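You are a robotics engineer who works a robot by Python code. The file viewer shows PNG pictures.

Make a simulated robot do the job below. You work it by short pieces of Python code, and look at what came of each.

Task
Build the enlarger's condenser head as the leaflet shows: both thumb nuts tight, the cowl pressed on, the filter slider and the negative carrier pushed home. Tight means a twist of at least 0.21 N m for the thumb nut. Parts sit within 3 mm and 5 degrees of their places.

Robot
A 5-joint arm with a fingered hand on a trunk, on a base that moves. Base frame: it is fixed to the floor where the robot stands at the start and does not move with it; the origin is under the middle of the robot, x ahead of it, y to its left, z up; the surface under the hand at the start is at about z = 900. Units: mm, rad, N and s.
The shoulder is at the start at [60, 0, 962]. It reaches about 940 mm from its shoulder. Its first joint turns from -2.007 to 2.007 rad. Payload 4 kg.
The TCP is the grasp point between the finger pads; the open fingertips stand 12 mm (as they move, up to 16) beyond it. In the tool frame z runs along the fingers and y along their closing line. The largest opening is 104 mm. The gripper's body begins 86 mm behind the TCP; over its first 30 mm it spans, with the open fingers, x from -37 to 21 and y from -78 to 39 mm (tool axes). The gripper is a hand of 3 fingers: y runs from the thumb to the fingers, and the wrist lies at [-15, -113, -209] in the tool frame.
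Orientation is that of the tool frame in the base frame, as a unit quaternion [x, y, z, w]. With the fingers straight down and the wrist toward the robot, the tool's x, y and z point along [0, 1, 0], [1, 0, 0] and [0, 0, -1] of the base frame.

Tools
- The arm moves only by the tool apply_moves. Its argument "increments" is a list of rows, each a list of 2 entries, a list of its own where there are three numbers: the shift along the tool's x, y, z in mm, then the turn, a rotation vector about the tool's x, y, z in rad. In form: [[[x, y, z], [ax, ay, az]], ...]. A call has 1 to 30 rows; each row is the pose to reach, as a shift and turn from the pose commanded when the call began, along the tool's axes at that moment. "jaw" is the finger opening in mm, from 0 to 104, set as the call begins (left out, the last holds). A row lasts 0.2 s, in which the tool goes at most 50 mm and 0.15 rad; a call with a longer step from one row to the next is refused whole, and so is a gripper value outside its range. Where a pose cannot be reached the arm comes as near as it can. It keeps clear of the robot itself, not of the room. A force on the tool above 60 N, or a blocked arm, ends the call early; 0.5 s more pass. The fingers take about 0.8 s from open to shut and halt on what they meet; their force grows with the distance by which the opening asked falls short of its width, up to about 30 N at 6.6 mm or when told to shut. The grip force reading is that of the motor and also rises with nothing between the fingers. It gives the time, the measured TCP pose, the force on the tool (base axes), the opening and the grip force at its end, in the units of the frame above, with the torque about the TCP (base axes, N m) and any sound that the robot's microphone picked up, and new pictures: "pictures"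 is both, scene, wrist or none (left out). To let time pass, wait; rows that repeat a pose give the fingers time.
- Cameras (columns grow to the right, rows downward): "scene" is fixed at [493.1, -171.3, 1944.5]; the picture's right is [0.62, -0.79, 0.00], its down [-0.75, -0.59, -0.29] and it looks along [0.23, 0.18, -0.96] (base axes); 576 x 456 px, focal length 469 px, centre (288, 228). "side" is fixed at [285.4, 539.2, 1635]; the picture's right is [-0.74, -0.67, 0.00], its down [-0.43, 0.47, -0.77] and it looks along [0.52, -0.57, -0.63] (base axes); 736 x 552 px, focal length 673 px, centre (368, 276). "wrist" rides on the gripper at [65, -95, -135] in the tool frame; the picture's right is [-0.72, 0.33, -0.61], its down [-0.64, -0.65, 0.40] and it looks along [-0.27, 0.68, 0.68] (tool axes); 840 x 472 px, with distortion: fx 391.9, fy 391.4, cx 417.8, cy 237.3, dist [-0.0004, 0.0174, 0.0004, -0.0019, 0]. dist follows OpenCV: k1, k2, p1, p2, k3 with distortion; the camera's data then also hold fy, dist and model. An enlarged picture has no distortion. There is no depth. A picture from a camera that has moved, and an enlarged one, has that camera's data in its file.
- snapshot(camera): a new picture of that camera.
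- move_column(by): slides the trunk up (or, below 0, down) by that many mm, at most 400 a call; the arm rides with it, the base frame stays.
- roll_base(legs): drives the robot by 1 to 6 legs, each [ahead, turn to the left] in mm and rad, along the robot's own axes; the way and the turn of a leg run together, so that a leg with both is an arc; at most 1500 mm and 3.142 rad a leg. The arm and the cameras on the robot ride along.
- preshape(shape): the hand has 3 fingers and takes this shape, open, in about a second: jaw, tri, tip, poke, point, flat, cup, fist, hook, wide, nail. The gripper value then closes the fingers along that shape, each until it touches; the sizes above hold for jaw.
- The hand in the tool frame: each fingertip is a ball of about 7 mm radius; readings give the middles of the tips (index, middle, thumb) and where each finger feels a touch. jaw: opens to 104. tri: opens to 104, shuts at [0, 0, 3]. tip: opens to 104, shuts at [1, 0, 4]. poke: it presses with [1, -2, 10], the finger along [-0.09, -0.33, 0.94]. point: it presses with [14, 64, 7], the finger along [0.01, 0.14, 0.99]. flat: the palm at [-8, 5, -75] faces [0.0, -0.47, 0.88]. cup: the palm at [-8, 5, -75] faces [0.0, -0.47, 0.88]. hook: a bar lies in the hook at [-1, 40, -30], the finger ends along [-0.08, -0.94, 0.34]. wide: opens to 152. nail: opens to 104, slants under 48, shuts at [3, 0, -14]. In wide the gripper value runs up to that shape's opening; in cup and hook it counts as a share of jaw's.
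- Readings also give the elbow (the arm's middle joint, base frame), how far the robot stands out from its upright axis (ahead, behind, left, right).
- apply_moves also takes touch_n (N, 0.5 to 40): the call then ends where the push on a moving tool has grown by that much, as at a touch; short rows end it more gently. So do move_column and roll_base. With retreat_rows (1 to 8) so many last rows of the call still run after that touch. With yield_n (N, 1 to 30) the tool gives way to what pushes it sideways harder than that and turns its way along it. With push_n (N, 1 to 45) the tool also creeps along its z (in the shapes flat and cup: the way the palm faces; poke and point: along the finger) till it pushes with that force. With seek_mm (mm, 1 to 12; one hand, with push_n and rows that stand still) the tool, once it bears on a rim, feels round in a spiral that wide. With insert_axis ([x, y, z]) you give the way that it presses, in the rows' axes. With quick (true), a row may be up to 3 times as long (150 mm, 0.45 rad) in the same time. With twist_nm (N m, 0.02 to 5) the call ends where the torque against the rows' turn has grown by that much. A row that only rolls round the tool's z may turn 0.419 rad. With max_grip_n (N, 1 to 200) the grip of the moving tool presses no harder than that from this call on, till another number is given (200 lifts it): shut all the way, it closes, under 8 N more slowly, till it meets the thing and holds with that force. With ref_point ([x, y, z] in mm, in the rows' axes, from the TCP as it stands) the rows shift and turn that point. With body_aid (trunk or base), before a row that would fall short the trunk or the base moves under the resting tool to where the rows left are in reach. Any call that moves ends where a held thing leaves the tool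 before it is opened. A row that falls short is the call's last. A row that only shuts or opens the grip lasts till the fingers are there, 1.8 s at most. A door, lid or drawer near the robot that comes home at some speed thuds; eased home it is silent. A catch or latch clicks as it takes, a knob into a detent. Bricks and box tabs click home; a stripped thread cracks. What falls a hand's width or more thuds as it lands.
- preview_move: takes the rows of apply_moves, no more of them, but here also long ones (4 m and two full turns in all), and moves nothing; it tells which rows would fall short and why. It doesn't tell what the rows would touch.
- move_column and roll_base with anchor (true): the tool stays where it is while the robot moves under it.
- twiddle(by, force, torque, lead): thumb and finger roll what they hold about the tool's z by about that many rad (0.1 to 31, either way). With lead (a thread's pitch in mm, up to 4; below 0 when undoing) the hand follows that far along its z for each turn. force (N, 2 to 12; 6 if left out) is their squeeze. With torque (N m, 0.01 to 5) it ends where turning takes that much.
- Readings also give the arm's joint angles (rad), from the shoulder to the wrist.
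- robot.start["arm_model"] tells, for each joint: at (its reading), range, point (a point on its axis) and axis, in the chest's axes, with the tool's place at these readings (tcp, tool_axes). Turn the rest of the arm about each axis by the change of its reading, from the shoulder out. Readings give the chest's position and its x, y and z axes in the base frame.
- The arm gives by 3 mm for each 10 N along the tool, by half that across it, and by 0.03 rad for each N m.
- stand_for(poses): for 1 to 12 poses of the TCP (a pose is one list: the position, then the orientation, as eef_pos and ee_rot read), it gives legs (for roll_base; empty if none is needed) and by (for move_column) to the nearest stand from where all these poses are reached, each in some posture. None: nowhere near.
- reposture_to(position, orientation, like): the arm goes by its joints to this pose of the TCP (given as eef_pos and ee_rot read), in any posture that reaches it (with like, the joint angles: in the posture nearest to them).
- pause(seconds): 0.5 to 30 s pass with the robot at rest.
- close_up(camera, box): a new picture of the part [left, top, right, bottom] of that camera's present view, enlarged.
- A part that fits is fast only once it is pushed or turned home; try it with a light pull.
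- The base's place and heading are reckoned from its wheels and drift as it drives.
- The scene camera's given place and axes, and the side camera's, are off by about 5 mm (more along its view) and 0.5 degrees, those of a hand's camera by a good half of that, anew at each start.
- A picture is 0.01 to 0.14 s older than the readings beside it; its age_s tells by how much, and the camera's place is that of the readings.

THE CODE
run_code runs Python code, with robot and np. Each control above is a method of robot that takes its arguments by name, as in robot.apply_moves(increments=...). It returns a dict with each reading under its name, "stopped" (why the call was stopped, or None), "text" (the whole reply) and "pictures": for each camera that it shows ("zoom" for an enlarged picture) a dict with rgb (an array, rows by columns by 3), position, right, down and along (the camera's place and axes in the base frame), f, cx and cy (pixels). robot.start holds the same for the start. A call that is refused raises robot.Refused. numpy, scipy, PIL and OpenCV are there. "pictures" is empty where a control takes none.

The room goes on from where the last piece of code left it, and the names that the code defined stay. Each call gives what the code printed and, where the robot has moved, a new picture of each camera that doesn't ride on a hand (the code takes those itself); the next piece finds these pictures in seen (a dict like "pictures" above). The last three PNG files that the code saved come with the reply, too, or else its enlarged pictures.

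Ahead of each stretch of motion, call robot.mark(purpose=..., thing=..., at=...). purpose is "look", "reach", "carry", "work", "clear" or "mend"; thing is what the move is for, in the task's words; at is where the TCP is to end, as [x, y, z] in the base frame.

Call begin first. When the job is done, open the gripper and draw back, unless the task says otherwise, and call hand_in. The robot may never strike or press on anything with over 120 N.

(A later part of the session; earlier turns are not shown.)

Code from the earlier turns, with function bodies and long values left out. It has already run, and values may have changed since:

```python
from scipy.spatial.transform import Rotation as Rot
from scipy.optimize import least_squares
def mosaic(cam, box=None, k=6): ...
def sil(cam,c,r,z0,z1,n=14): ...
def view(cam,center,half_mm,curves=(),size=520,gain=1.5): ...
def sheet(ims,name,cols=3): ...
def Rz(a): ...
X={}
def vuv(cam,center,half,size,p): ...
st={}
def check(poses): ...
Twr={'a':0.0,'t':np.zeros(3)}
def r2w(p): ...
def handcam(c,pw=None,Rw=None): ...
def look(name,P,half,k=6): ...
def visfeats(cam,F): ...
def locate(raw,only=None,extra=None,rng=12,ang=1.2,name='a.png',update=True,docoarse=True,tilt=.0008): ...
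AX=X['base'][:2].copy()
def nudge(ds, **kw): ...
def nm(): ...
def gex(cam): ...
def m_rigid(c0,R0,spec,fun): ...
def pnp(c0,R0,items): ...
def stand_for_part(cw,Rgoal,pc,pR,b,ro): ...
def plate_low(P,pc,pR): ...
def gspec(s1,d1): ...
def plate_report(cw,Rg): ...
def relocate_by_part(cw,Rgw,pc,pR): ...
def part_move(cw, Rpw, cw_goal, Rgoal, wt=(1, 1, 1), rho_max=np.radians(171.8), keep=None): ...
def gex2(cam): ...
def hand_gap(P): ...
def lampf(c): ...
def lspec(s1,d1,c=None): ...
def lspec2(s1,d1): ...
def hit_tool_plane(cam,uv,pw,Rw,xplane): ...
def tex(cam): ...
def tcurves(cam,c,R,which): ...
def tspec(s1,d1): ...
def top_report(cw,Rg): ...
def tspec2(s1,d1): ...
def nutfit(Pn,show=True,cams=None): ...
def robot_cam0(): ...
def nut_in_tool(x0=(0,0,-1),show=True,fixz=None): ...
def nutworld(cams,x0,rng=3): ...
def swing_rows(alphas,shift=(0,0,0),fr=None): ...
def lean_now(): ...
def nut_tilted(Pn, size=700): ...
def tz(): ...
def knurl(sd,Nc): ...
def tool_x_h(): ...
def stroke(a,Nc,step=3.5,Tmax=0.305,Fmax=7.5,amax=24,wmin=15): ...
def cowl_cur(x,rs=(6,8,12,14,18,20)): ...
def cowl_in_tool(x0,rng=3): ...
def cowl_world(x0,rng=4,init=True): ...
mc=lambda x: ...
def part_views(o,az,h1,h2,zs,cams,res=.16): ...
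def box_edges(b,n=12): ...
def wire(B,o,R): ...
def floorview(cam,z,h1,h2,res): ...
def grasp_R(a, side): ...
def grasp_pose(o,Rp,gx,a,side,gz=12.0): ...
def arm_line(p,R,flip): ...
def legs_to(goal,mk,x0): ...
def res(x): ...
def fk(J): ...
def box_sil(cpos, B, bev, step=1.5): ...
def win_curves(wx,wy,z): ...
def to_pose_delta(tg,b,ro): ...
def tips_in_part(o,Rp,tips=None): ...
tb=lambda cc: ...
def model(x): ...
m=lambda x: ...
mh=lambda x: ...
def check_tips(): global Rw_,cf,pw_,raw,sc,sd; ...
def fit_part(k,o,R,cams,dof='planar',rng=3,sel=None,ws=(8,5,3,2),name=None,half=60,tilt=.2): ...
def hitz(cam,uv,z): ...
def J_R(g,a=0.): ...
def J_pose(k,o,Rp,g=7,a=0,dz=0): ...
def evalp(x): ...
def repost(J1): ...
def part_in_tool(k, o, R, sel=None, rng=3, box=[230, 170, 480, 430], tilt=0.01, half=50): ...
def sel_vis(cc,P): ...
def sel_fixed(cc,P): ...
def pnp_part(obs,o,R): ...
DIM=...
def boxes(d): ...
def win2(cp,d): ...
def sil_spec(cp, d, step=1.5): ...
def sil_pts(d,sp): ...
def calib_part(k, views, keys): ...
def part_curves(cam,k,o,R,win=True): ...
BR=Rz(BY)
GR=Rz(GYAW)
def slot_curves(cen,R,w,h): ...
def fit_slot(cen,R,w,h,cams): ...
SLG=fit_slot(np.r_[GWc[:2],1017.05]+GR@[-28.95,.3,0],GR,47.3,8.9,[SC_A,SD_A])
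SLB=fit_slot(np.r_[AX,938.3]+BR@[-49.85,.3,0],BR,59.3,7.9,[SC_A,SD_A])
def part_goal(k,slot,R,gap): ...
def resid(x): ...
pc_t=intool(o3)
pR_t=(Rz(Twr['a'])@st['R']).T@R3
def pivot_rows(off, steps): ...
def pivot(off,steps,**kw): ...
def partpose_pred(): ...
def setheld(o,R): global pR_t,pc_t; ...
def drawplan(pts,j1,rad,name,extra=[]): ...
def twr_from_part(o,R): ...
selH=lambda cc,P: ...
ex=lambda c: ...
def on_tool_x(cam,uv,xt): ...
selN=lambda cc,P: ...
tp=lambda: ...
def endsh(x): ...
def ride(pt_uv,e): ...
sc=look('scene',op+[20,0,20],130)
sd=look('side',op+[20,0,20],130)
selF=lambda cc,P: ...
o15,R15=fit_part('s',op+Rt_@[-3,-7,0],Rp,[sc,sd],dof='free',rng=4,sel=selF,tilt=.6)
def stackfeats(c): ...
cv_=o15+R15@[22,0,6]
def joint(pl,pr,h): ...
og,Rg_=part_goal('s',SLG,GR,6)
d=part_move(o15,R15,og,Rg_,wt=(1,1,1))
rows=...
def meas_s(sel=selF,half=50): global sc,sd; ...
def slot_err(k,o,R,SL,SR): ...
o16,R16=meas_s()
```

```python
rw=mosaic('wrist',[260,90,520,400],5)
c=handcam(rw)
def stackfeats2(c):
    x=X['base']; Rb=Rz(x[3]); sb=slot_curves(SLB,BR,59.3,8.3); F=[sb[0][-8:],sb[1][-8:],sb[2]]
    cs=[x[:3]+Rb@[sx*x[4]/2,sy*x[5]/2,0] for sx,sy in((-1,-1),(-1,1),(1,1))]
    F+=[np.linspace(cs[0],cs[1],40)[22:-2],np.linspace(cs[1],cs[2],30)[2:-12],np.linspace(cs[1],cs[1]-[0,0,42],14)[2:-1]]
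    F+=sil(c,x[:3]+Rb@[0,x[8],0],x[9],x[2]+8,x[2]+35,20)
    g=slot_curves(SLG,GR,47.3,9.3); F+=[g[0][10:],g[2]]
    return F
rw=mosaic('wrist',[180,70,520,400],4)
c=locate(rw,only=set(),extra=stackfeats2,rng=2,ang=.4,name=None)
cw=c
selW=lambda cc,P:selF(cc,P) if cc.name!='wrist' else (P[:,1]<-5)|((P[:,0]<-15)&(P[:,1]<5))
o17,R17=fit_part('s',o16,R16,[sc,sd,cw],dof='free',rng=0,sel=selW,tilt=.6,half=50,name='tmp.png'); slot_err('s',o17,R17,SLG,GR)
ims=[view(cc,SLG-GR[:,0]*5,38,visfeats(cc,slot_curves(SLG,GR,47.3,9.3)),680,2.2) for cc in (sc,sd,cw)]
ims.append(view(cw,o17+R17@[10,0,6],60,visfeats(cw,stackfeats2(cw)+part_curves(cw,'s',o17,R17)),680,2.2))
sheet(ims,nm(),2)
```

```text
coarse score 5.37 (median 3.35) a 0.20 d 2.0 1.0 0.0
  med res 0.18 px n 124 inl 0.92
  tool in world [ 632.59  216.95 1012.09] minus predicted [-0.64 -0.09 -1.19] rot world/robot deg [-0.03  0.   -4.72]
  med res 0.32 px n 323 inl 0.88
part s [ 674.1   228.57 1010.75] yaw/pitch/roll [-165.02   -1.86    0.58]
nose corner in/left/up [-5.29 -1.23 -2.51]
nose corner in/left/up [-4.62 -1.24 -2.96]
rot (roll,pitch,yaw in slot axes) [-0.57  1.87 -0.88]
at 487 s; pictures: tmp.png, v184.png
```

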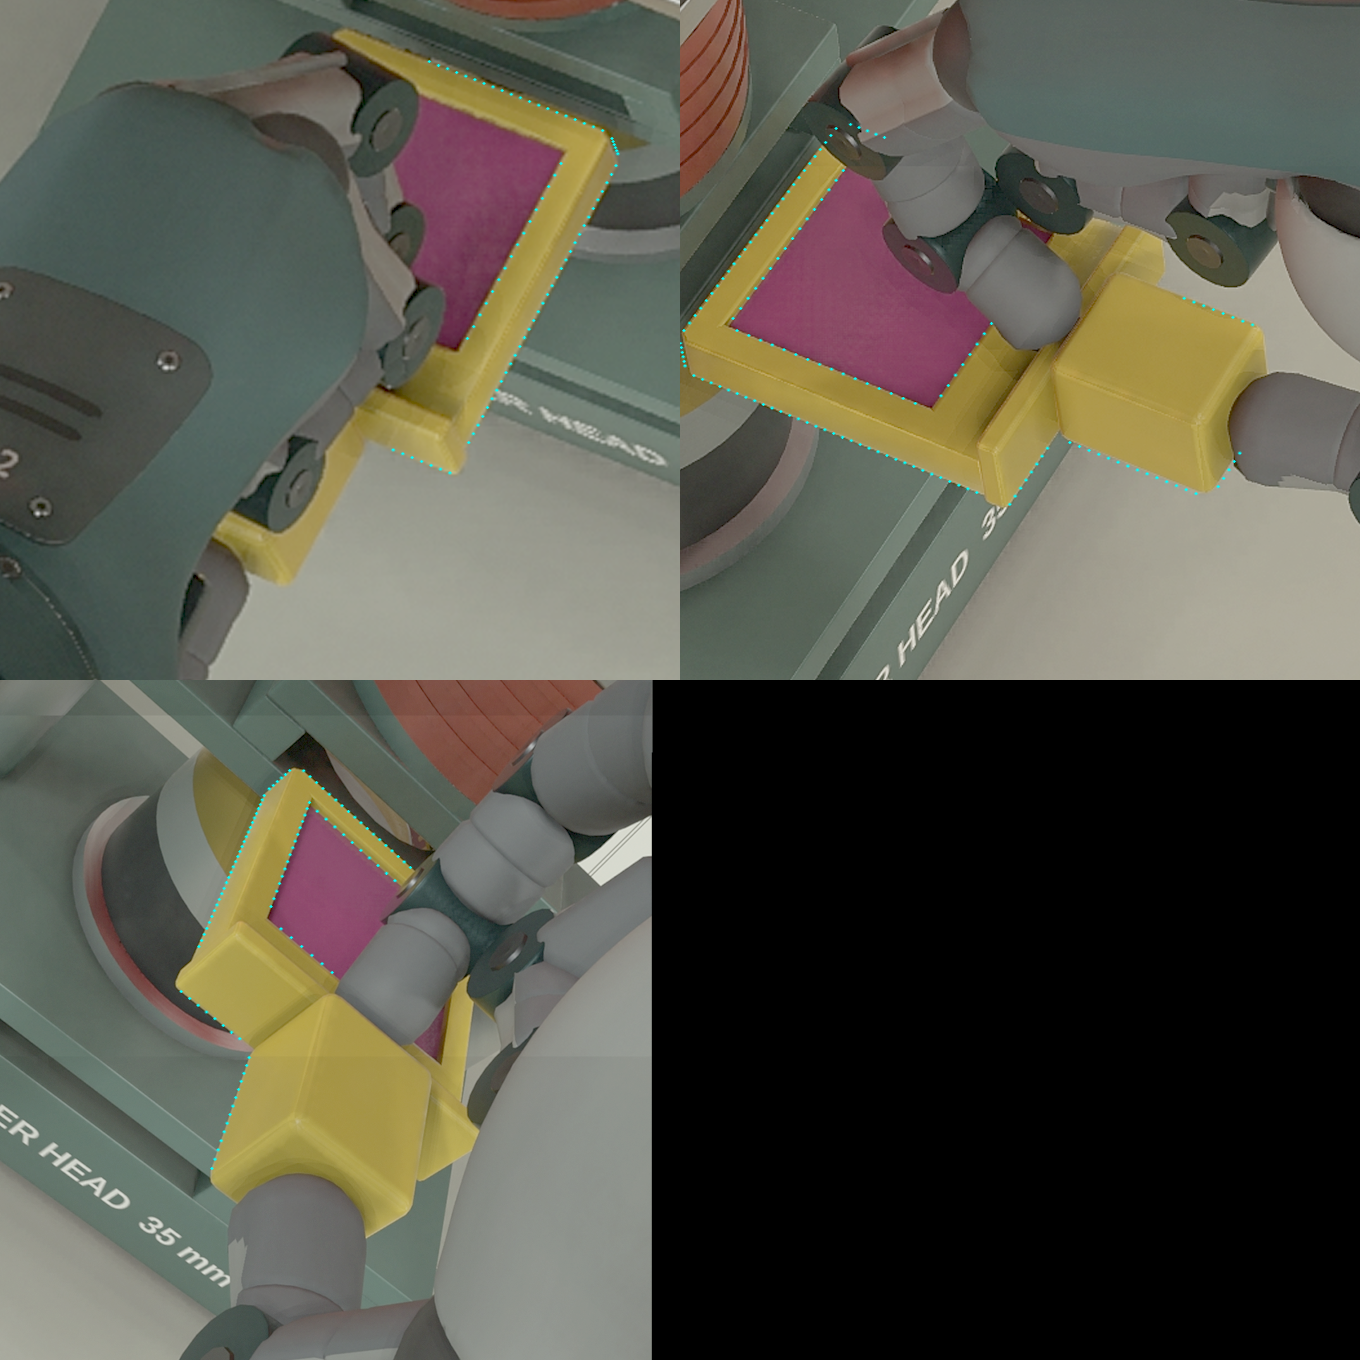

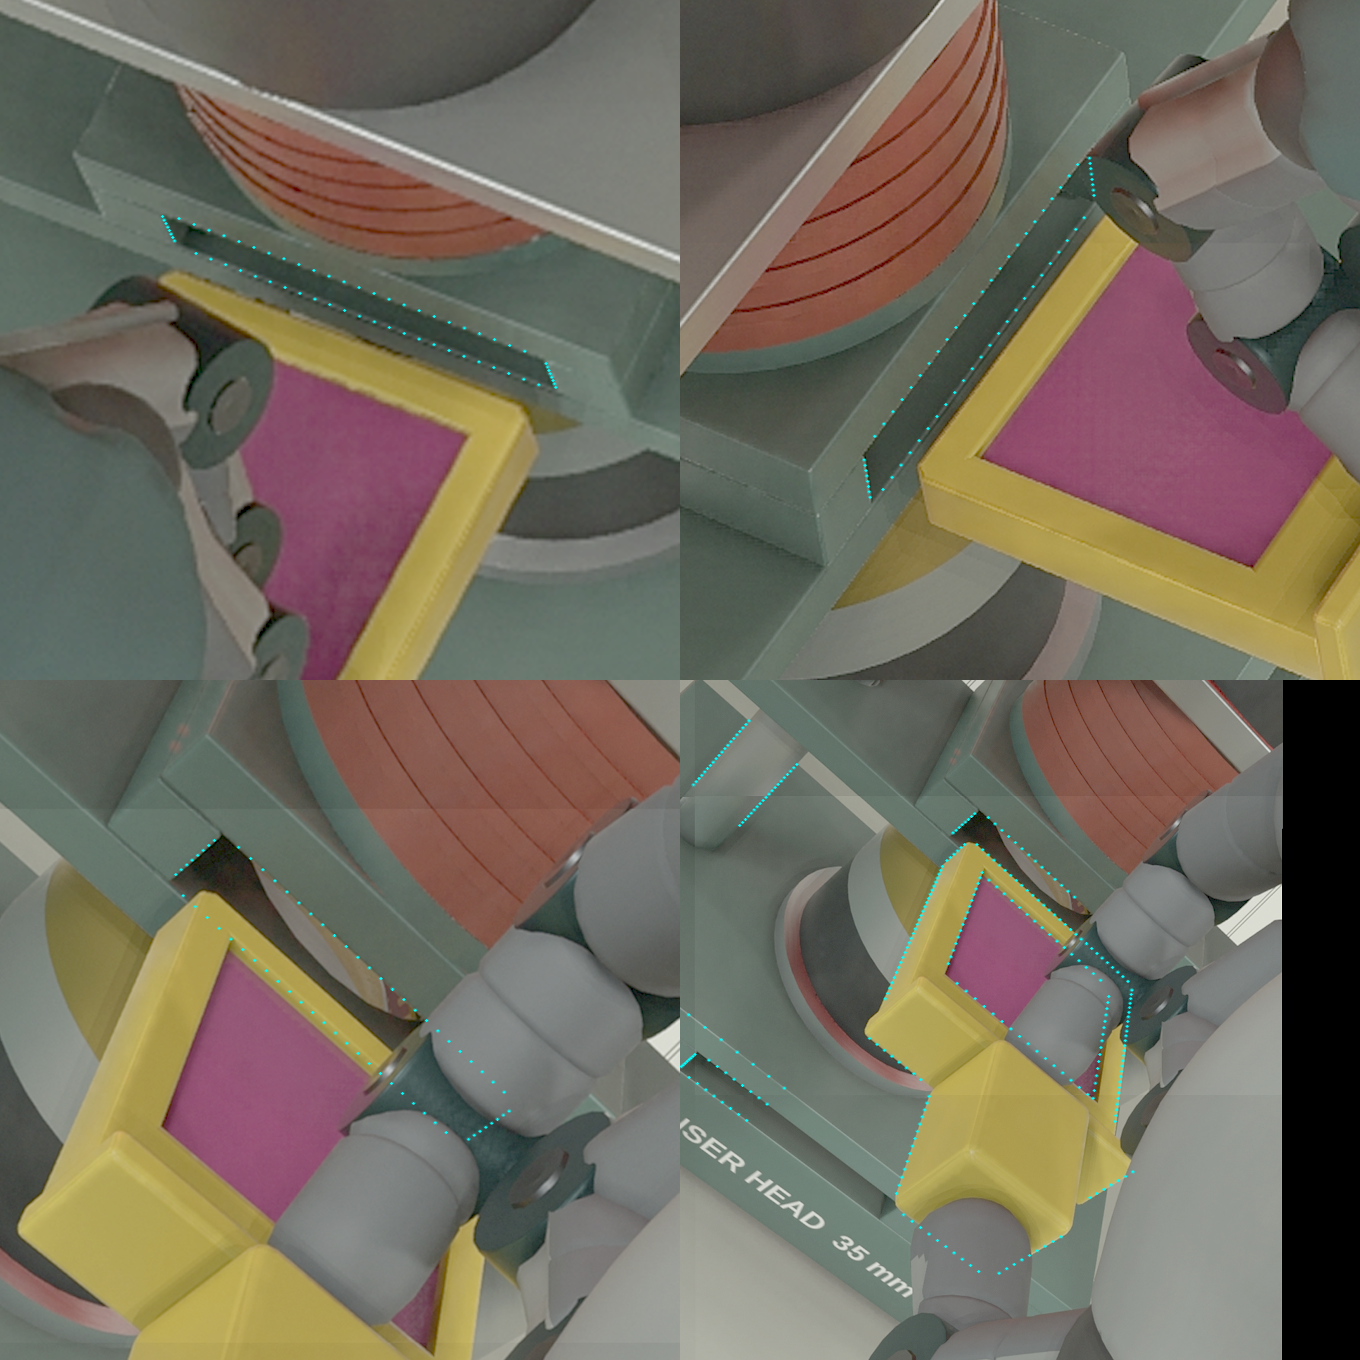

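```python
setheld(o17,R17)
og,Rg_=part_goal('s',SLG,GR,1.8); og=og+[0,0,.2]
d=part_move(o17,R17,og,Rg_,wt=(1.5,1,.7))
dl=d.copy(); dl[:3]-=GR[:,0]*(d[:3]@GR[:,0])*.6
r=nudge([dl*.7,d,d])
def meas3():
    global rw,cw,sc,sd
    rw=mosaic('wrist',[180,70,520,400],4); cw=locate(rw,only=set(),extra=stackfeats2,rng=2,ang=.4,name=None)
    op,Rp=partpose_pred(); sc=look('scene',op+[15,5,10],95); sd=look('side',op+[15,5,10],95)
    def sel(cc,P):
        Pw=P@Rp.T+op; return selW(cc,P)&((Pw-SLG)@GR[:,0]<-.6)
    o,R=fit_part('s',op,Rp,[sc,sd,cw],dof='free',rng=1.5,sel=sel,tilt=.6,half=50,name='tmp.png'); slot_err('s',o,R,SLG,GR)
    sheet([view(cc,SLG-GR[:,0]*8,42,[P[sel(cc,(P-o)@R)] for P in visfeats(cc,part_curves(cc,'s',o,R)) if sel(cc,(P-o)@R).sum()>1],520,2.2) for cc in (sc,sd,cw)],'tmp.png',3)
    return o,R
o18,R18=meas3()
```

```text
pc_t [ 1.52 42.14  9.07] level at [49.24  0.45]
move [2.84 1.96 0.79] [1.84 0.54] left (part axes, deg) [ 0.22 -0.02 -1.14]
t 487.5 p [ 646.4  240.8 1009.4] az/beta/rho/off [18.37 48.91  0.58 -0.03] F [0.7, -0.2, -0.6] T [0.0, 0.01, 0.02] w 24.9 g 10.1 stopped None
    fingertips: [[1.7, 20.3, -12.9], [-8.9, -3.3, -59.0], [1.5, -20.9, -15.9]]
    touch: [[0.6, 15.2, -9.9], -, [-2.1, -14.4, -8.3]]
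    joints allow a turn about the tool's z of: [0.0, 0.0]
  coarse score 5.15 (median 3.66) a -0.10 d 1.0 1.0 0.0
  med res 0.18 px n 123 inl 0.89
  tool in world [ 634.58  218.94 1012.61] minus predicted [-1.36 -0.95  0.82] rot world/robot deg [-0.02  0.01 -4.87]
  med res 0.39 px n 330 inl 0.90
part s [ 675.77  229.85 1012.39] yaw/pitch/roll [-166.25   -0.38   -0.11]
nose corner in/left/up [-3.93 -0.99 -0.54]
nose corner in/left/up [-2.3  -1.02 -0.46]
rot (roll,pitch,yaw in slot axes) [ 0.12  0.38 -2.12]
at 487 s; pictures: scene, side, tmp.png
```

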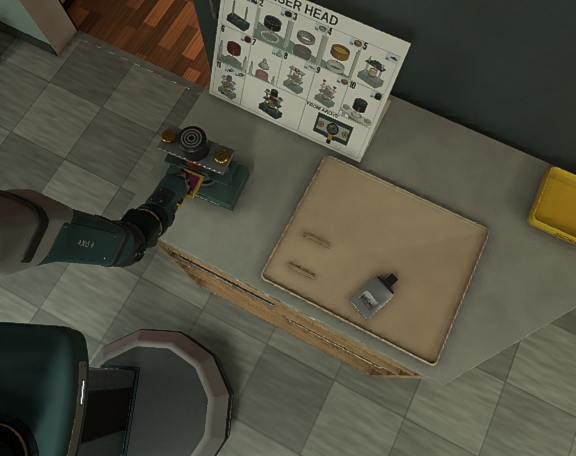

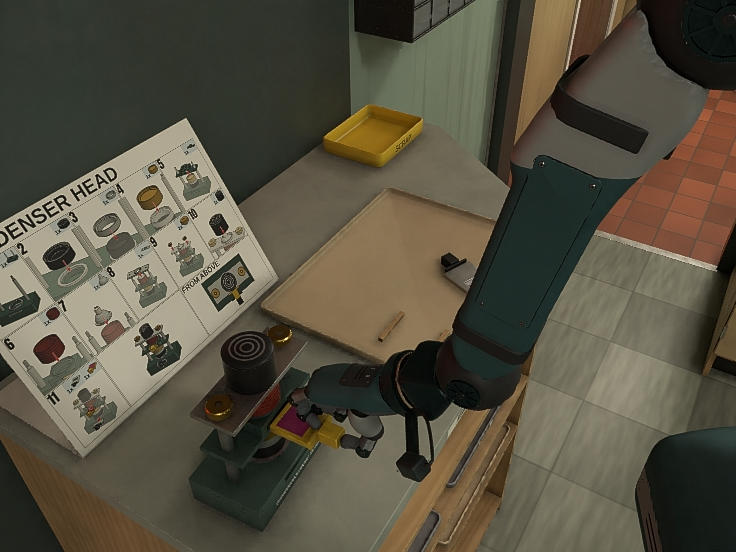

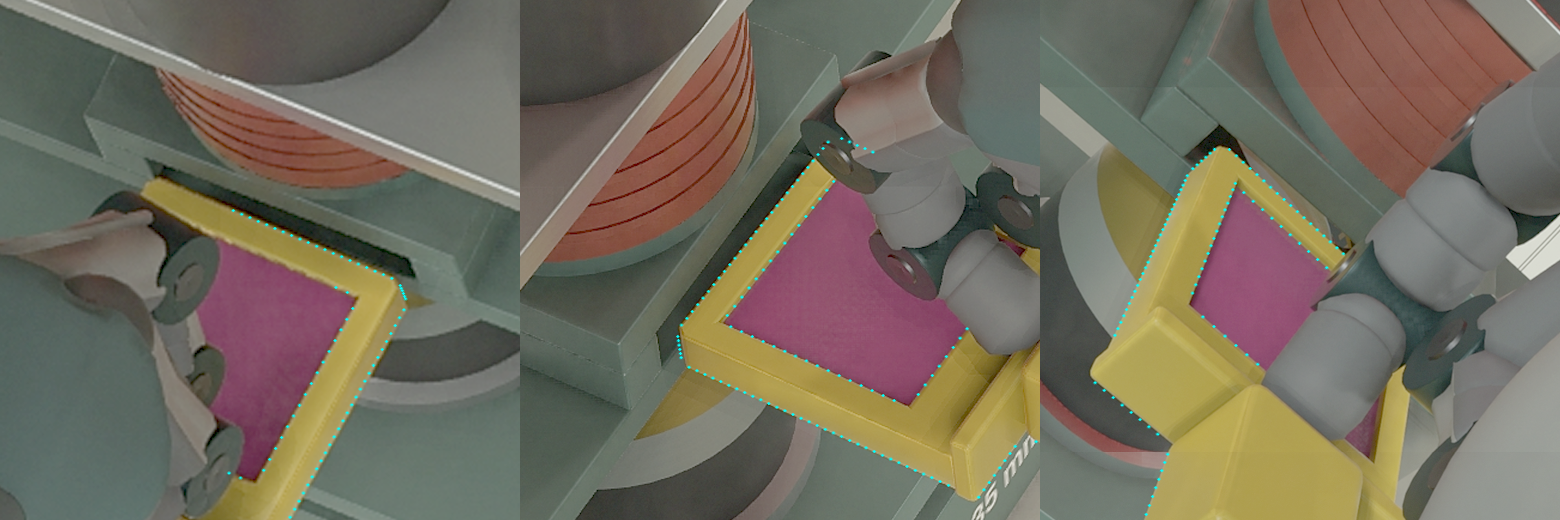

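```python
G=lambda i,l,u:GR@np.array([i,l,u],float)
r=nudge([G(1,1.3,.7),G(2.5,1.3,.7),G(4.5,1.3,.7),G(7,1.2,.7),G(10,1.1,.7),G(13,1.0,.7),G(15.5,.9,.7)],touch_n=2.5)
setheld_keep=(pc_t.copy(),pR_t.copy())
Rt=Rz(Twr['a'])@st['R']
rw=mosaic('wrist',[180,70,520,400],4); sc=look('scene',SLG+[-10,0,20],95); sd=look('side',SLG+[-10,0,20],95); cw=handcam(rw)
sheet([view(cc,SLG-GR[:,0]*12+[0,0,12],55,[],680,2.2) for cc in (sc,sd,cw)],nm(),2)
```

```text
t 489.4 p [ 660.1  246.  1011.5] az/beta/rho/off [18.45 49.03  0.27 -0.  ] F [0.3, 0.0, -0.1] T [0.0, 0.03, 0.0] w 25.3 g 10.0 stopped None
    fingertips: [[1.7, 20.3, -12.9], [-8.9, -3.3, -59.0], [1.5, -20.9, -15.9]]
    touch: [[0.8, 15.6, -8.3], -, [-2.3, -15.1, -7.9]]
    joints allow a turn about the tool's z of: [0.0, 0.0]
at 489 s; pictures: scene, side, v185.png
```

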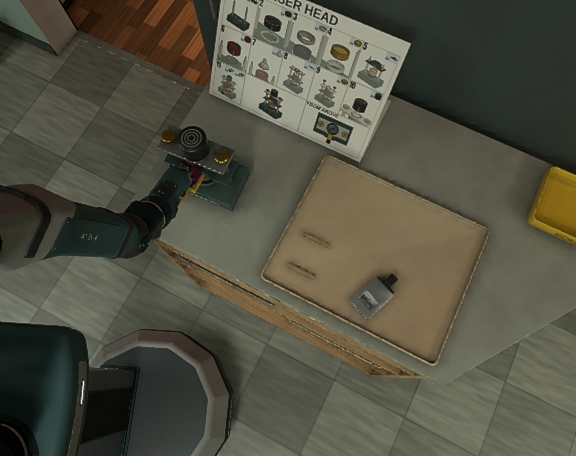

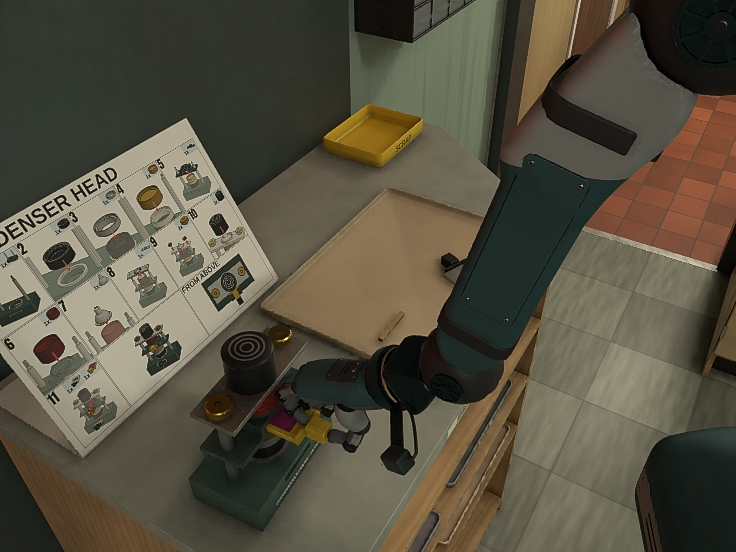

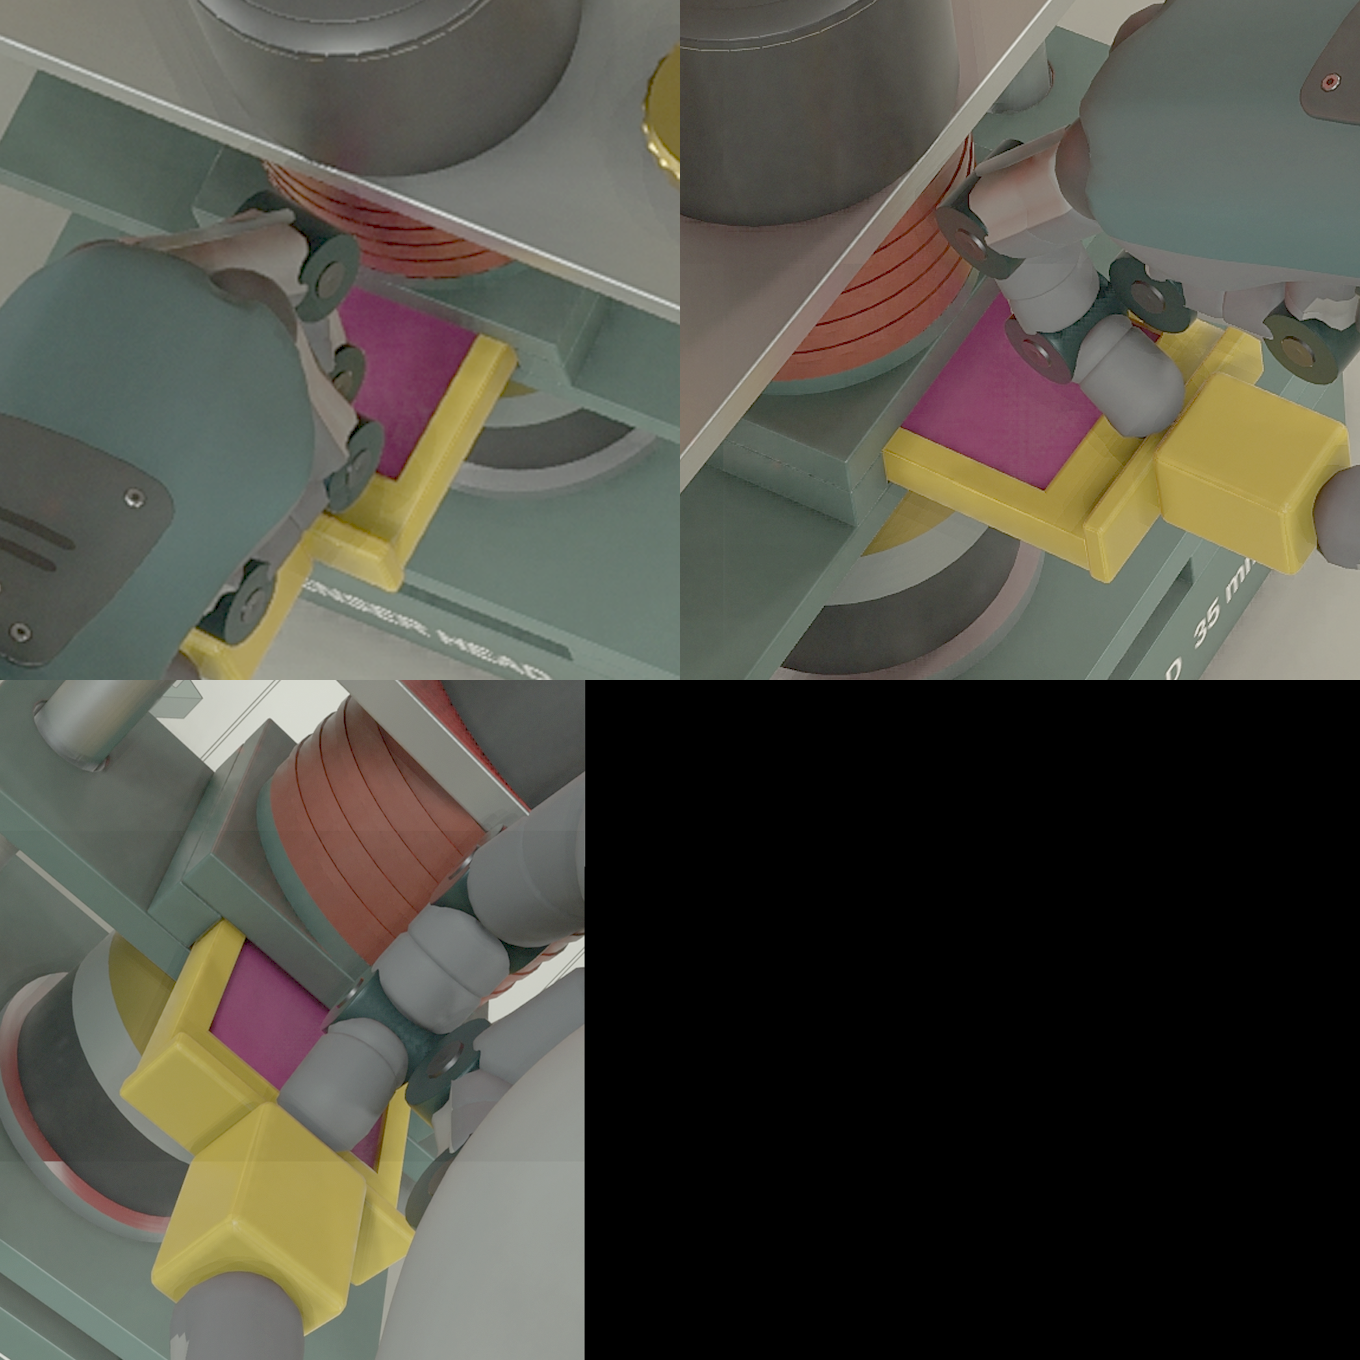

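```python
r=nudge([G(2,0,0),G(4,0,0)],touch_n=1.5)
def meas3(op=None,Rp=None):
    global rw,cw,sc,sd
    rw=mosaic('wrist',[180,70,520,400],4); cw=locate(rw,only=set(),extra=stackfeats2,rng=2,ang=.4,name=None)
    if op is None: op,Rp=partpose_pred()
    sc=look('scene',op+[0,0,10],95); sd=look('side',op+[0,0,10],95)
    def sel(cc,P):
        Pw=P@Rp.T+op; return selW(cc,P)&((Pw-SLG)@GR[:,0]<-2.5)
    o,R=fit_part('s',op,Rp,[sc,sd,cw],dof='free',rng=1.5,sel=sel,tilt=.6,half=50,name=nm()); slot_err('s',o,R,SLG,GR)
    return o,R
setheld_=1
# part pose now: last measured pose carried along
op=o18+G(19.5,.9,.7); o19,R19=meas3(op,R18); print(tips_in_part(o19,R19))
```

```text
t 490.1 p [ 664.   247.6 1010.9] az/beta/rho/off [18.49 49.03  0.3  -0.04] F [-0.8, -0.6, 0.2] T [0.02, 0.03, 0.0] w 25.0 g 10.3 stopped None
    fingertips: [[2.6, 20.2, -12.9], [-8.9, -3.3, -59.0], [3.1, -21.0, -15.1]]
    touch: [[0.1, 14.7, -9.4], -, [-0.9, -16.4, -7.0]]
    joints allow a turn about the tool's z of: [0.0, 0.0]
  coarse score 5.15 (median 3.31) a -0.10 d 1.0 -1.0 0.0
  med res 0.27 px n 129 inl 0.95
  tool in world [ 652.58  224.96 1013.85] minus predicted [-0.11  0.74 -0.26] rot world/robot deg [ 0.04 -0.   -4.83]
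  med res 0.25 px n 167 inl 0.92
part s [ 694.05  236.01 1012.31] yaw/pitch/roll [-167.03   -0.89    0.7 ]
nose corner in/left/up [15.07 -0.3  -0.51]
nose corner in/left/up [17.29 -0.36 -1.05]
rot (roll,pitch,yaw in slot axes) [-0.68  0.91 -2.9 ]
[[26.13 -0.99 17.99]
 [59.25 11.4  57.47]
 [66.78 -1.27 10.92]]
at 490 s; pictures: scene, side, v186.png
```

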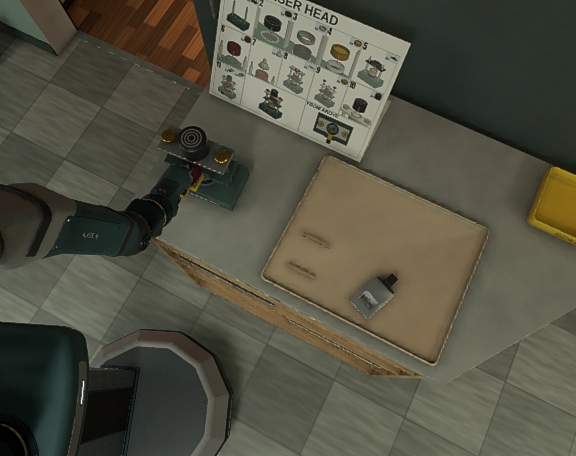

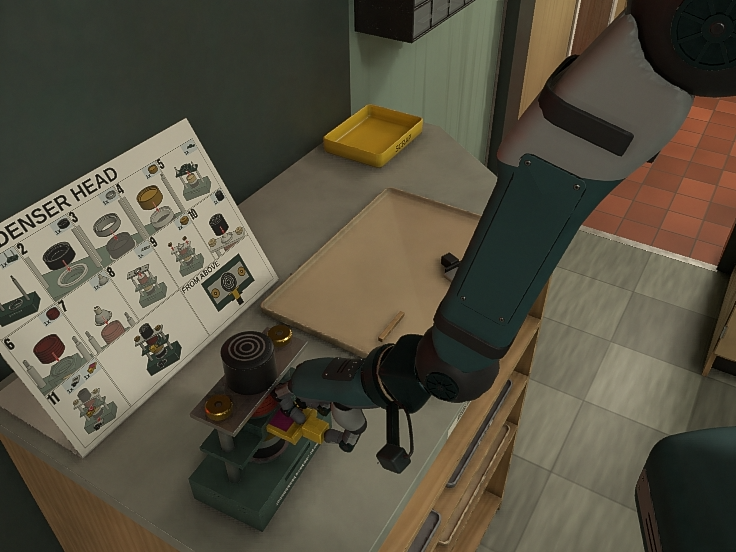

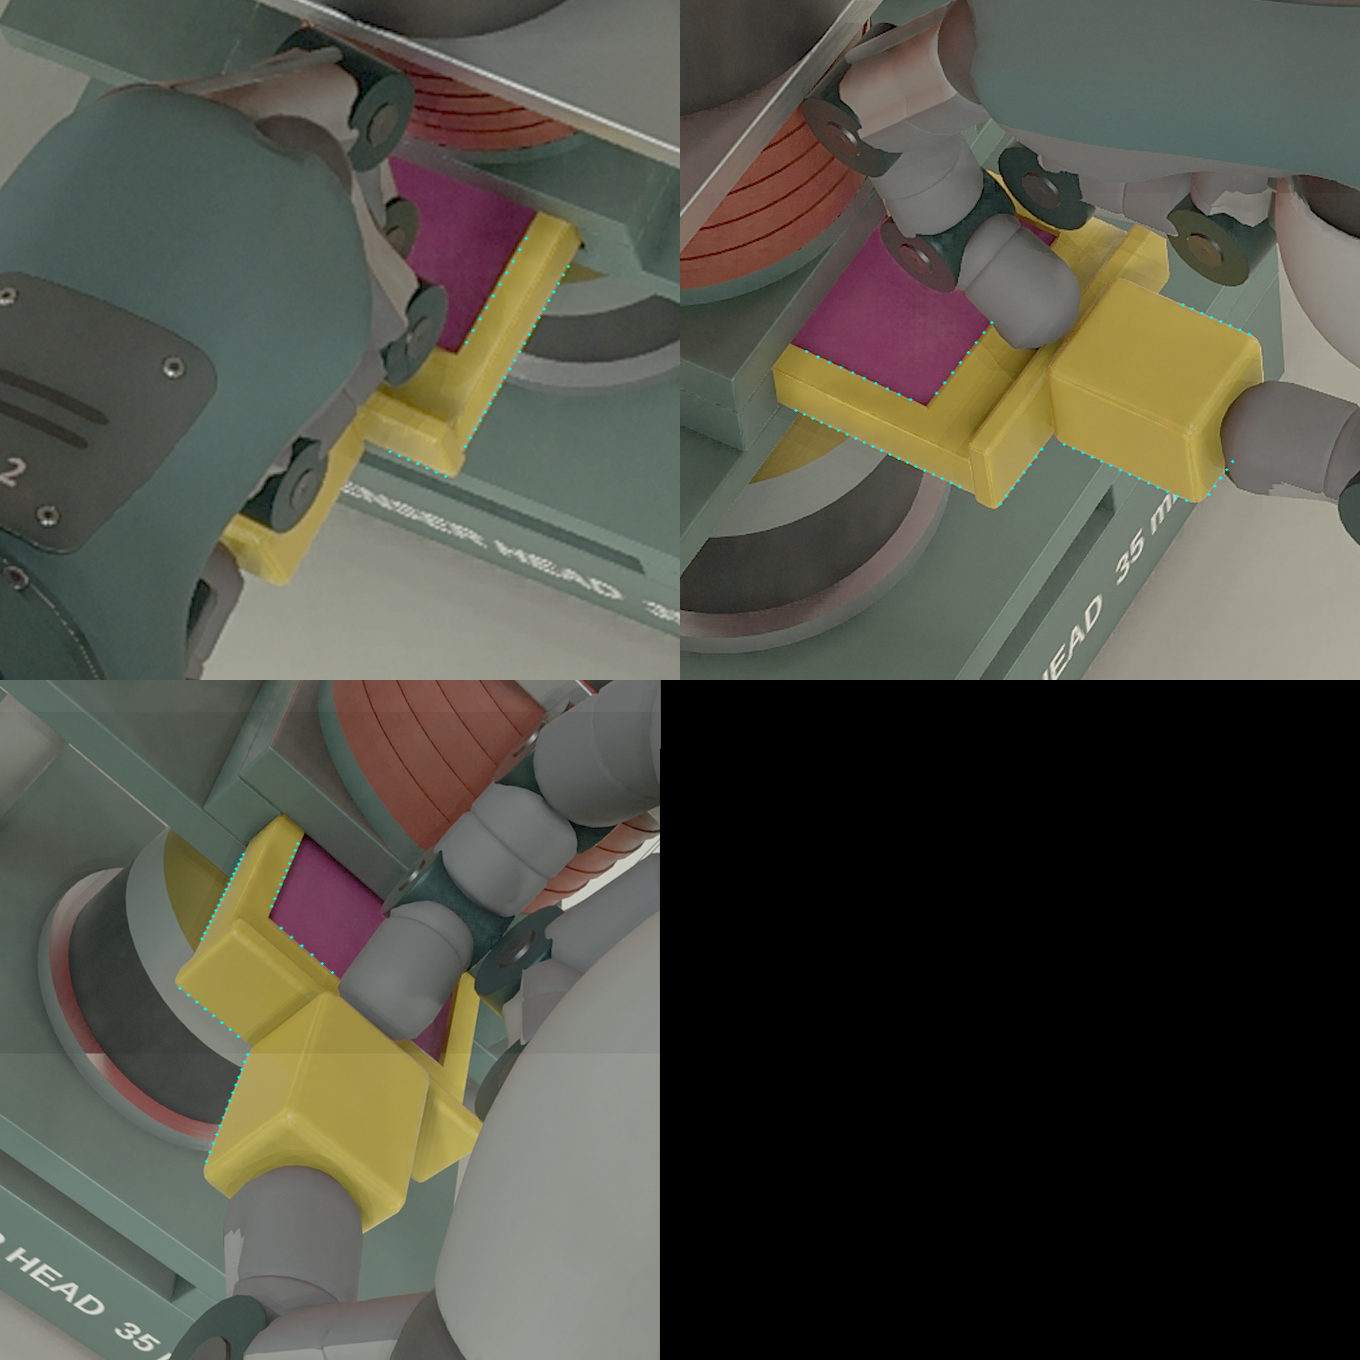

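```python
robot.mark(purpose='work',thing='filter slider',at=(st['p']+Rz(-Twr['a'])@G(40,-3,10)).round(1).tolist())
TH=np.array([1.8,-23.4,-15.2]); dg=np.radians
steps=[(G(0,0,0),0,0),(G(-1.2,0,0),0,0),(G(-1,0,0),dg(3),0),(G(-.4,0,0),dg(8),0),(G(-.3,-.2,-.2),dg(14),0),(G(-.8,-.4,-.5),dg(21),0),(G(-1.3,-.6,-.8),dg(28),0),(G(-1.5,-.8,-1),dg(32.5),0),(G(-1.5,-.8,-1),dg(34),0)]
rows,P=pivot_rows(TH,steps); assert check(P); print(robot.preview_move(increments=rows)['text'][:120])
r=pivot(TH,steps,jaw=31.5)
rw=mosaic('wrist',[180,70,520,400],4); sc=look('scene',SLG+[-30,-8,10],95); sd=look('side',SLG+[-30,-8,10],95); cw=handcam(rw)
sheet([view(cc,SLG-GR[:,0]*35+[0,0,12],60,[],680,2.2) for cc in (sc,sd,cw)],nm(),2)
print(tips_in_part(o19,R19))
```

```text
rows 9 ok jmin [-1.22  0.75  2.14 -1.56  0.01] jmax [-1.21  1.03  2.24 -0.61  0.01] dmax 399
every row is in reach
fingertips at the last pose, as now bent (base frame): [[667.0, 251.0, 1049.0], [624.0, 225.0, 106
t 492.6 p [ 664.3  247.5 1026. ] az/beta/rho/off [18.55 82.89  0.24 -0.23] F [0.1, 0.0, -0.4] T [-0.01, 0.02, 0.03] w 30.7 g 0.1 stopped None
    fingertips: [[1.5, 23.4, -12.6], [-8.7, -4.0, -47.7], [2.2, -22.7, -14.6]]
    joints allow a turn about the tool's z of: [0.0, 0.0]
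[[36.06  0.69 41.66]
 [80.31 11.34 45.55]
 [69.09 -0.23  9.44]]
at 493 s; pictures: scene, side, v187.png
```

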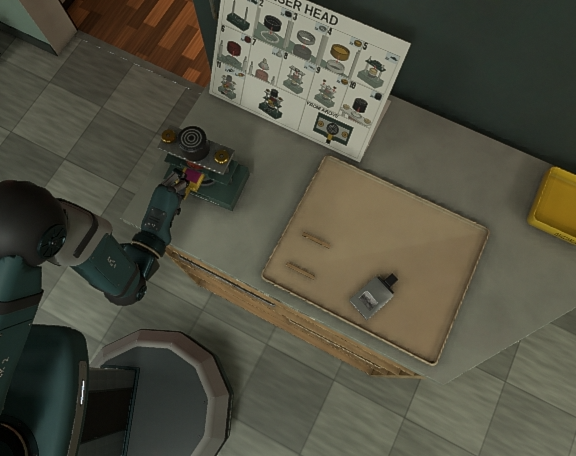

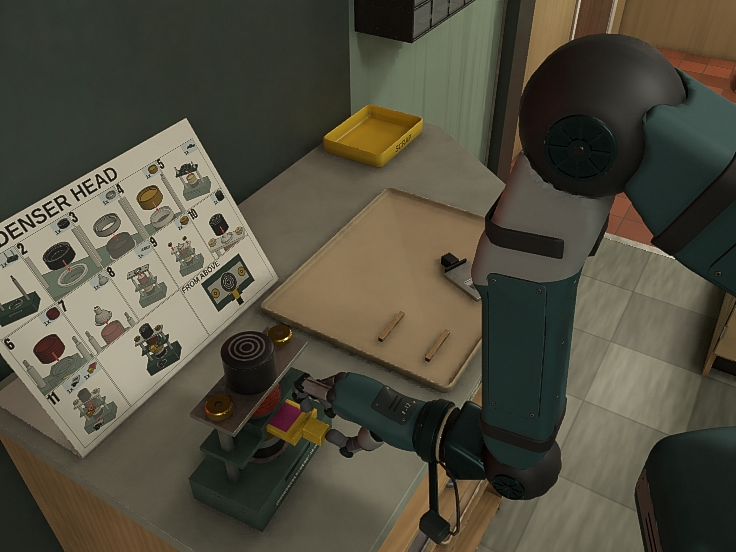

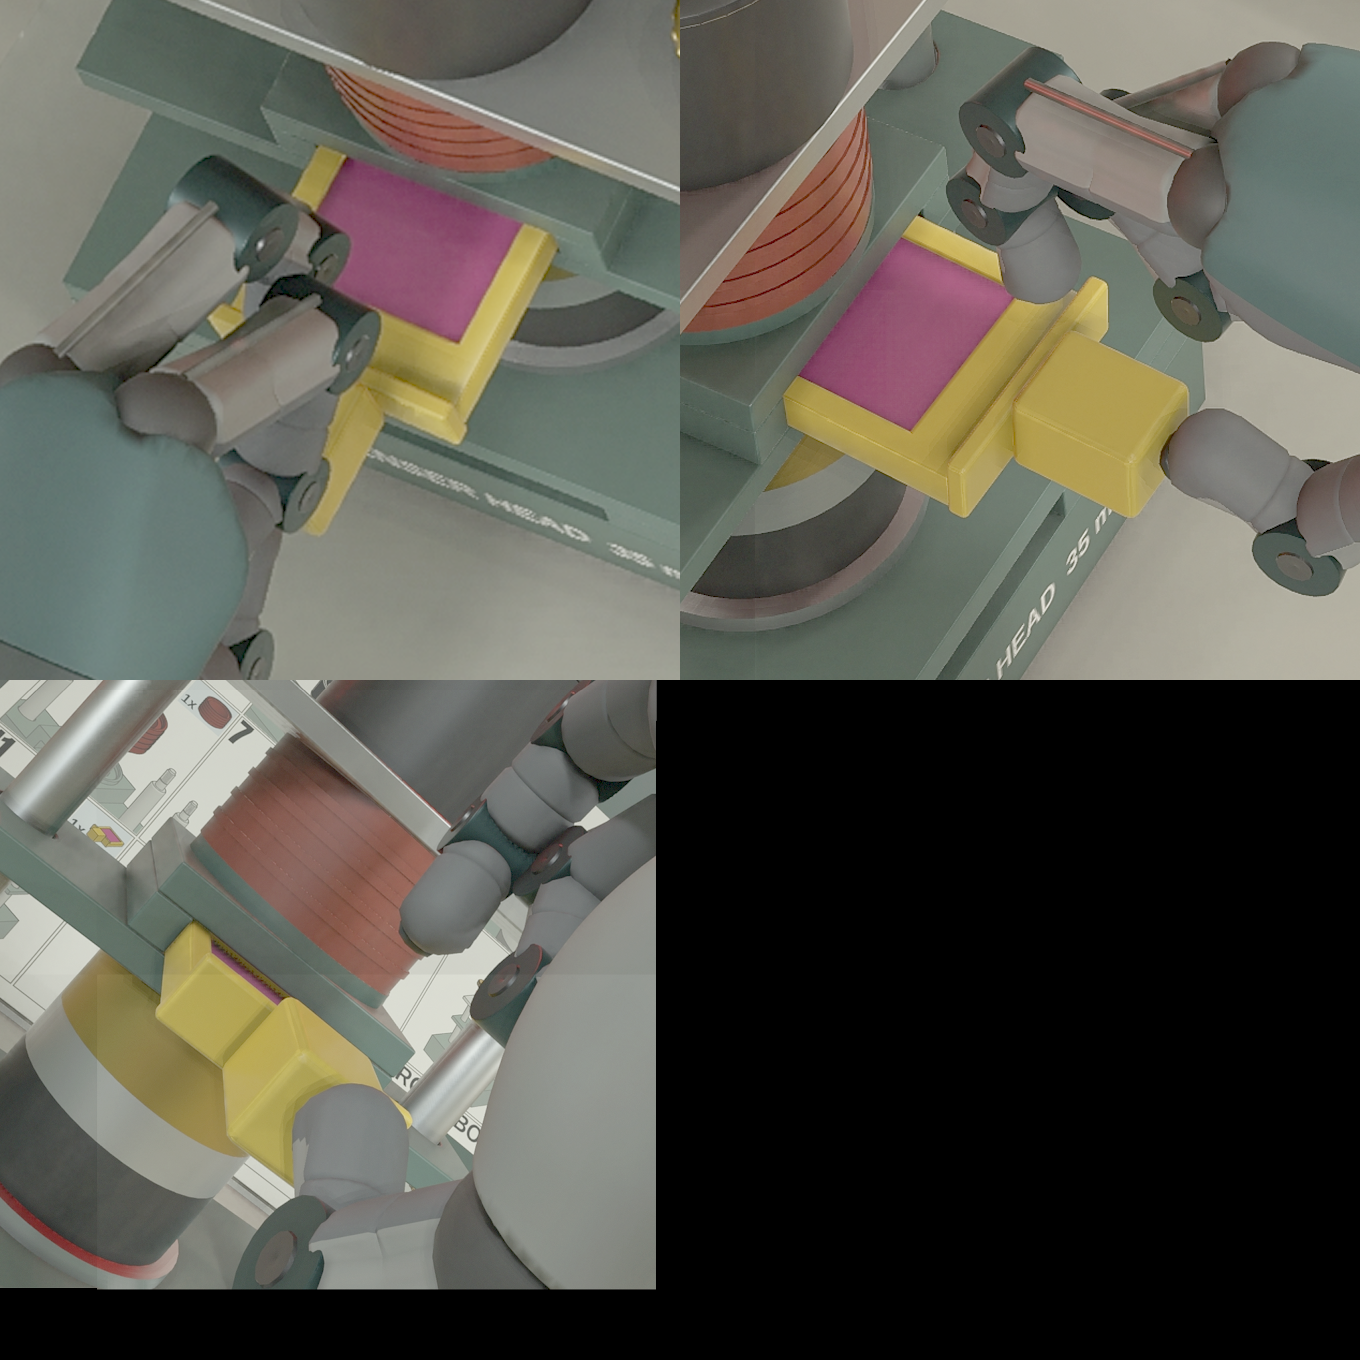

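```python
TH=np.array(st['fingertips'][2],float); Ts=GR.T@(r2w(st['p']+st['R']@TH)-SLG); print('thumb in slot frame',Ts)
dy=-Ts[1]; dz=(6.5-4.4)-Ts[2]
steps=[(G(s,dy*min(1,s/24),dz*min(1,s/24)),dg(9)*min(1,s/28),0) for s in (2,5,9,13,17,21,25,28,30,31)]
rows,P=pivot_rows(TH,steps); assert check(P); print(robot.preview_move(increments=rows)['text'][:60])
r=pivot(TH,steps,touch_n=3)
print('thumb in slot frame',GR.T@(r2w(st['p']+st['R']@TH)-SLG))
sc=look('scene',SLG+[-15,-4,10],80); sd=look('side',SLG+[-15,-4,10],80)
sheet([view(cc,SLG-GR[:,0]*15+[0,0,12],55,[],680,2.2) for cc in (sc,sd)],nm(),2)
```

```text
thumb in slot frame [-75.57   4.61   5.67]
rows 10 ok jmin [-1.21  1.04  2.08 -1.7   0.  ] jmax [-1.21  1.14  2.21 -1.57  0.  ] dmax 415
every row is in reach
fingertips at the last pose, as now be
t 494.9 p [ 693.2  254.3 1026.9] az/beta/rho/off [18.19 92.    0.47 -0.08] F [0.3, -0.2, 0.1] T [0.03, 0.02, 0.01] w 30.7 g 0.2 stopped None
    fingertips: [[1.5, 23.4, -12.6], [-8.7, -4.0, -47.7], [2.1, -23.3, -15.1]]
    joints allow a turn about the tool's z of: [0.0, 0.0]
thumb in slot frame [-44.82   0.84   2.49]
at 495 s; pictures: scene, side, v188.png
```

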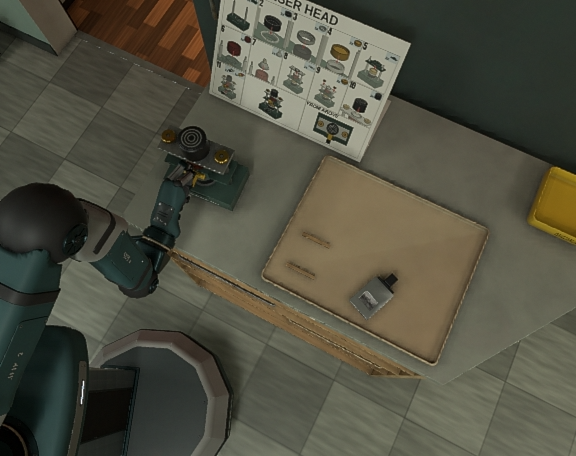

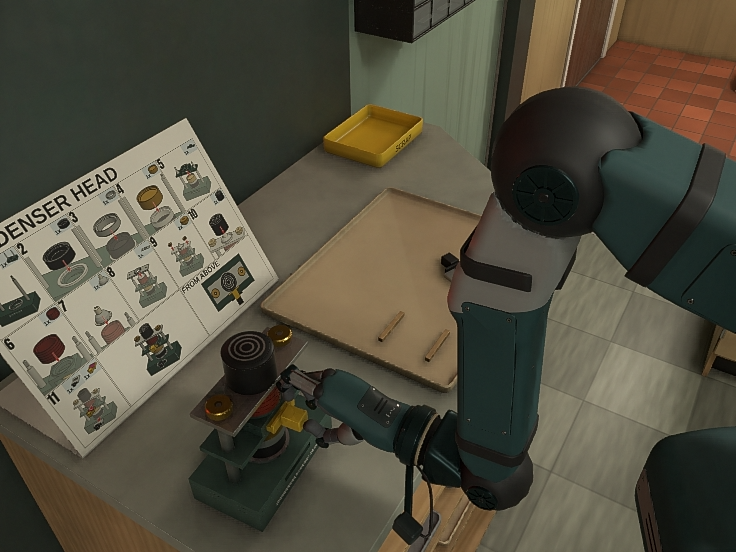

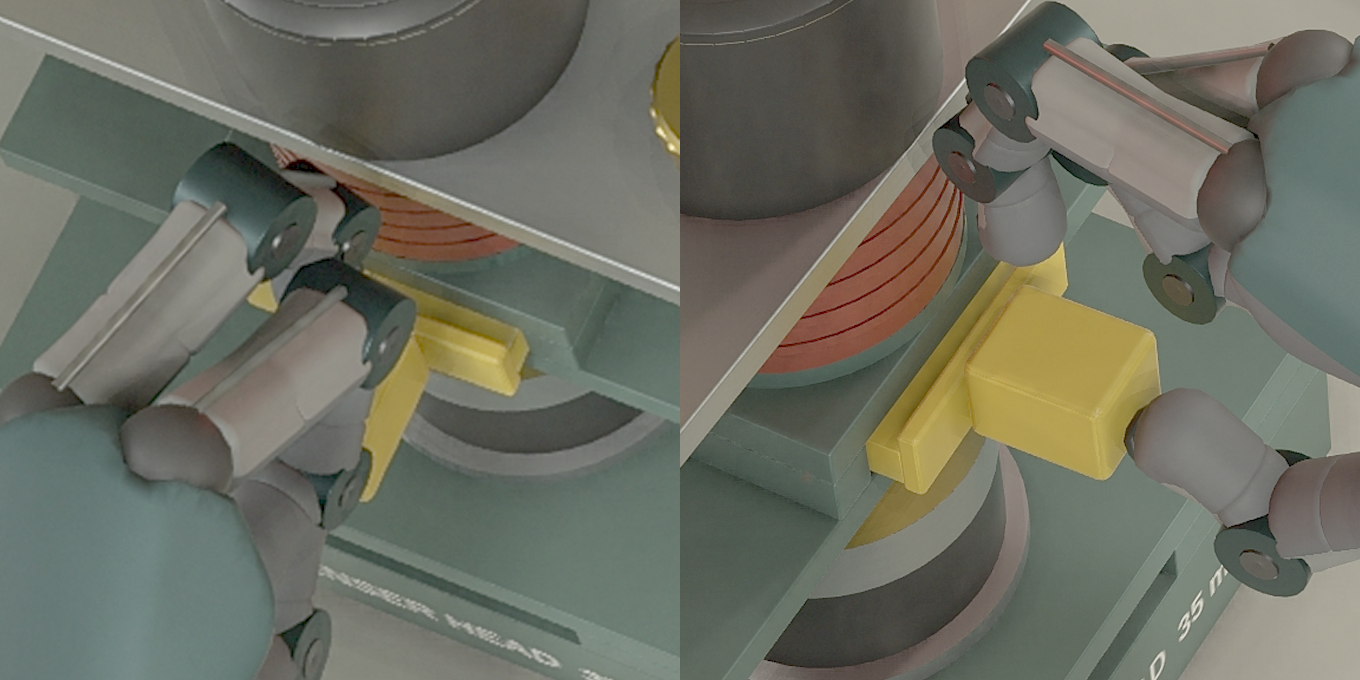

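```python
steps=[(G(s,0,0),dg(3)*min(1,s/4),0) for s in (1.2,2.4,3.4,4.2,5,5.7,6.4,7.1,7.8,8.5,9.2)]
r=pivot(TH,steps,touch_n=3.5)
print('thumb in slot frame',GR.T@(r2w(st['p']+st['R']@TH)-SLG))
sc=look('scene',SLG+[0,0,10],110); sd=look('side',SLG+[0,0,10],110)
oh,Rh=part_goal('s',SLG,GR,-52.2)
selHome=lambda cc,P:(P[:,0]>29)&((P[:,1]>12) if cc.name=='scene' else (P[:,1]<8))
o20,R20=fit_part('s',oh,Rh,[sc,sd],dof='planar',rng=2,sel=selHome,half=50); print('window centre minus axis (in,left)',GR.T@(o20-np.r_[AX[:2],o20[2]]))
```

```text
t 497.5 p [ 699.   255.2 1028.2] az/beta/rho/off [18.05 94.91  0.05  0.01] F [-1.4, 0.2, -0.4] T [-0.01, -0.01, -0.01] w 30.8 g 0.1 stopped stopped in row 10: the force on the tool changed by as much as was asked; the commanded pose now lies on the row's line, as far along as the tool got
    fingertips: [[1.5, 23.4, -12.6], [-8.7, -4.0, -47.7], [2.1, -23.3, -15.1]]
    touch: [-, -, [-2.4, -17.1, -6.3]]
    joints allow a turn about the tool's z of: [0.0, 0.0]
    stopped in row 10: the force on the tool changed by as much as was asked; the commanded pose now lies on the row's line, as far along as the tool got
thumb in slot frame [-38.52  -0.44   2.52]
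  med res 0.11 px n 38 inl 0.95
part s [ 729.24  245.14 1012.74] yaw/pitch/roll [-164.41   -0.      0.  ]
window centre minus axis (in,left) [0.74 0.08 0.  ]
at 498 s; pictures: scene, side, v189.png
```

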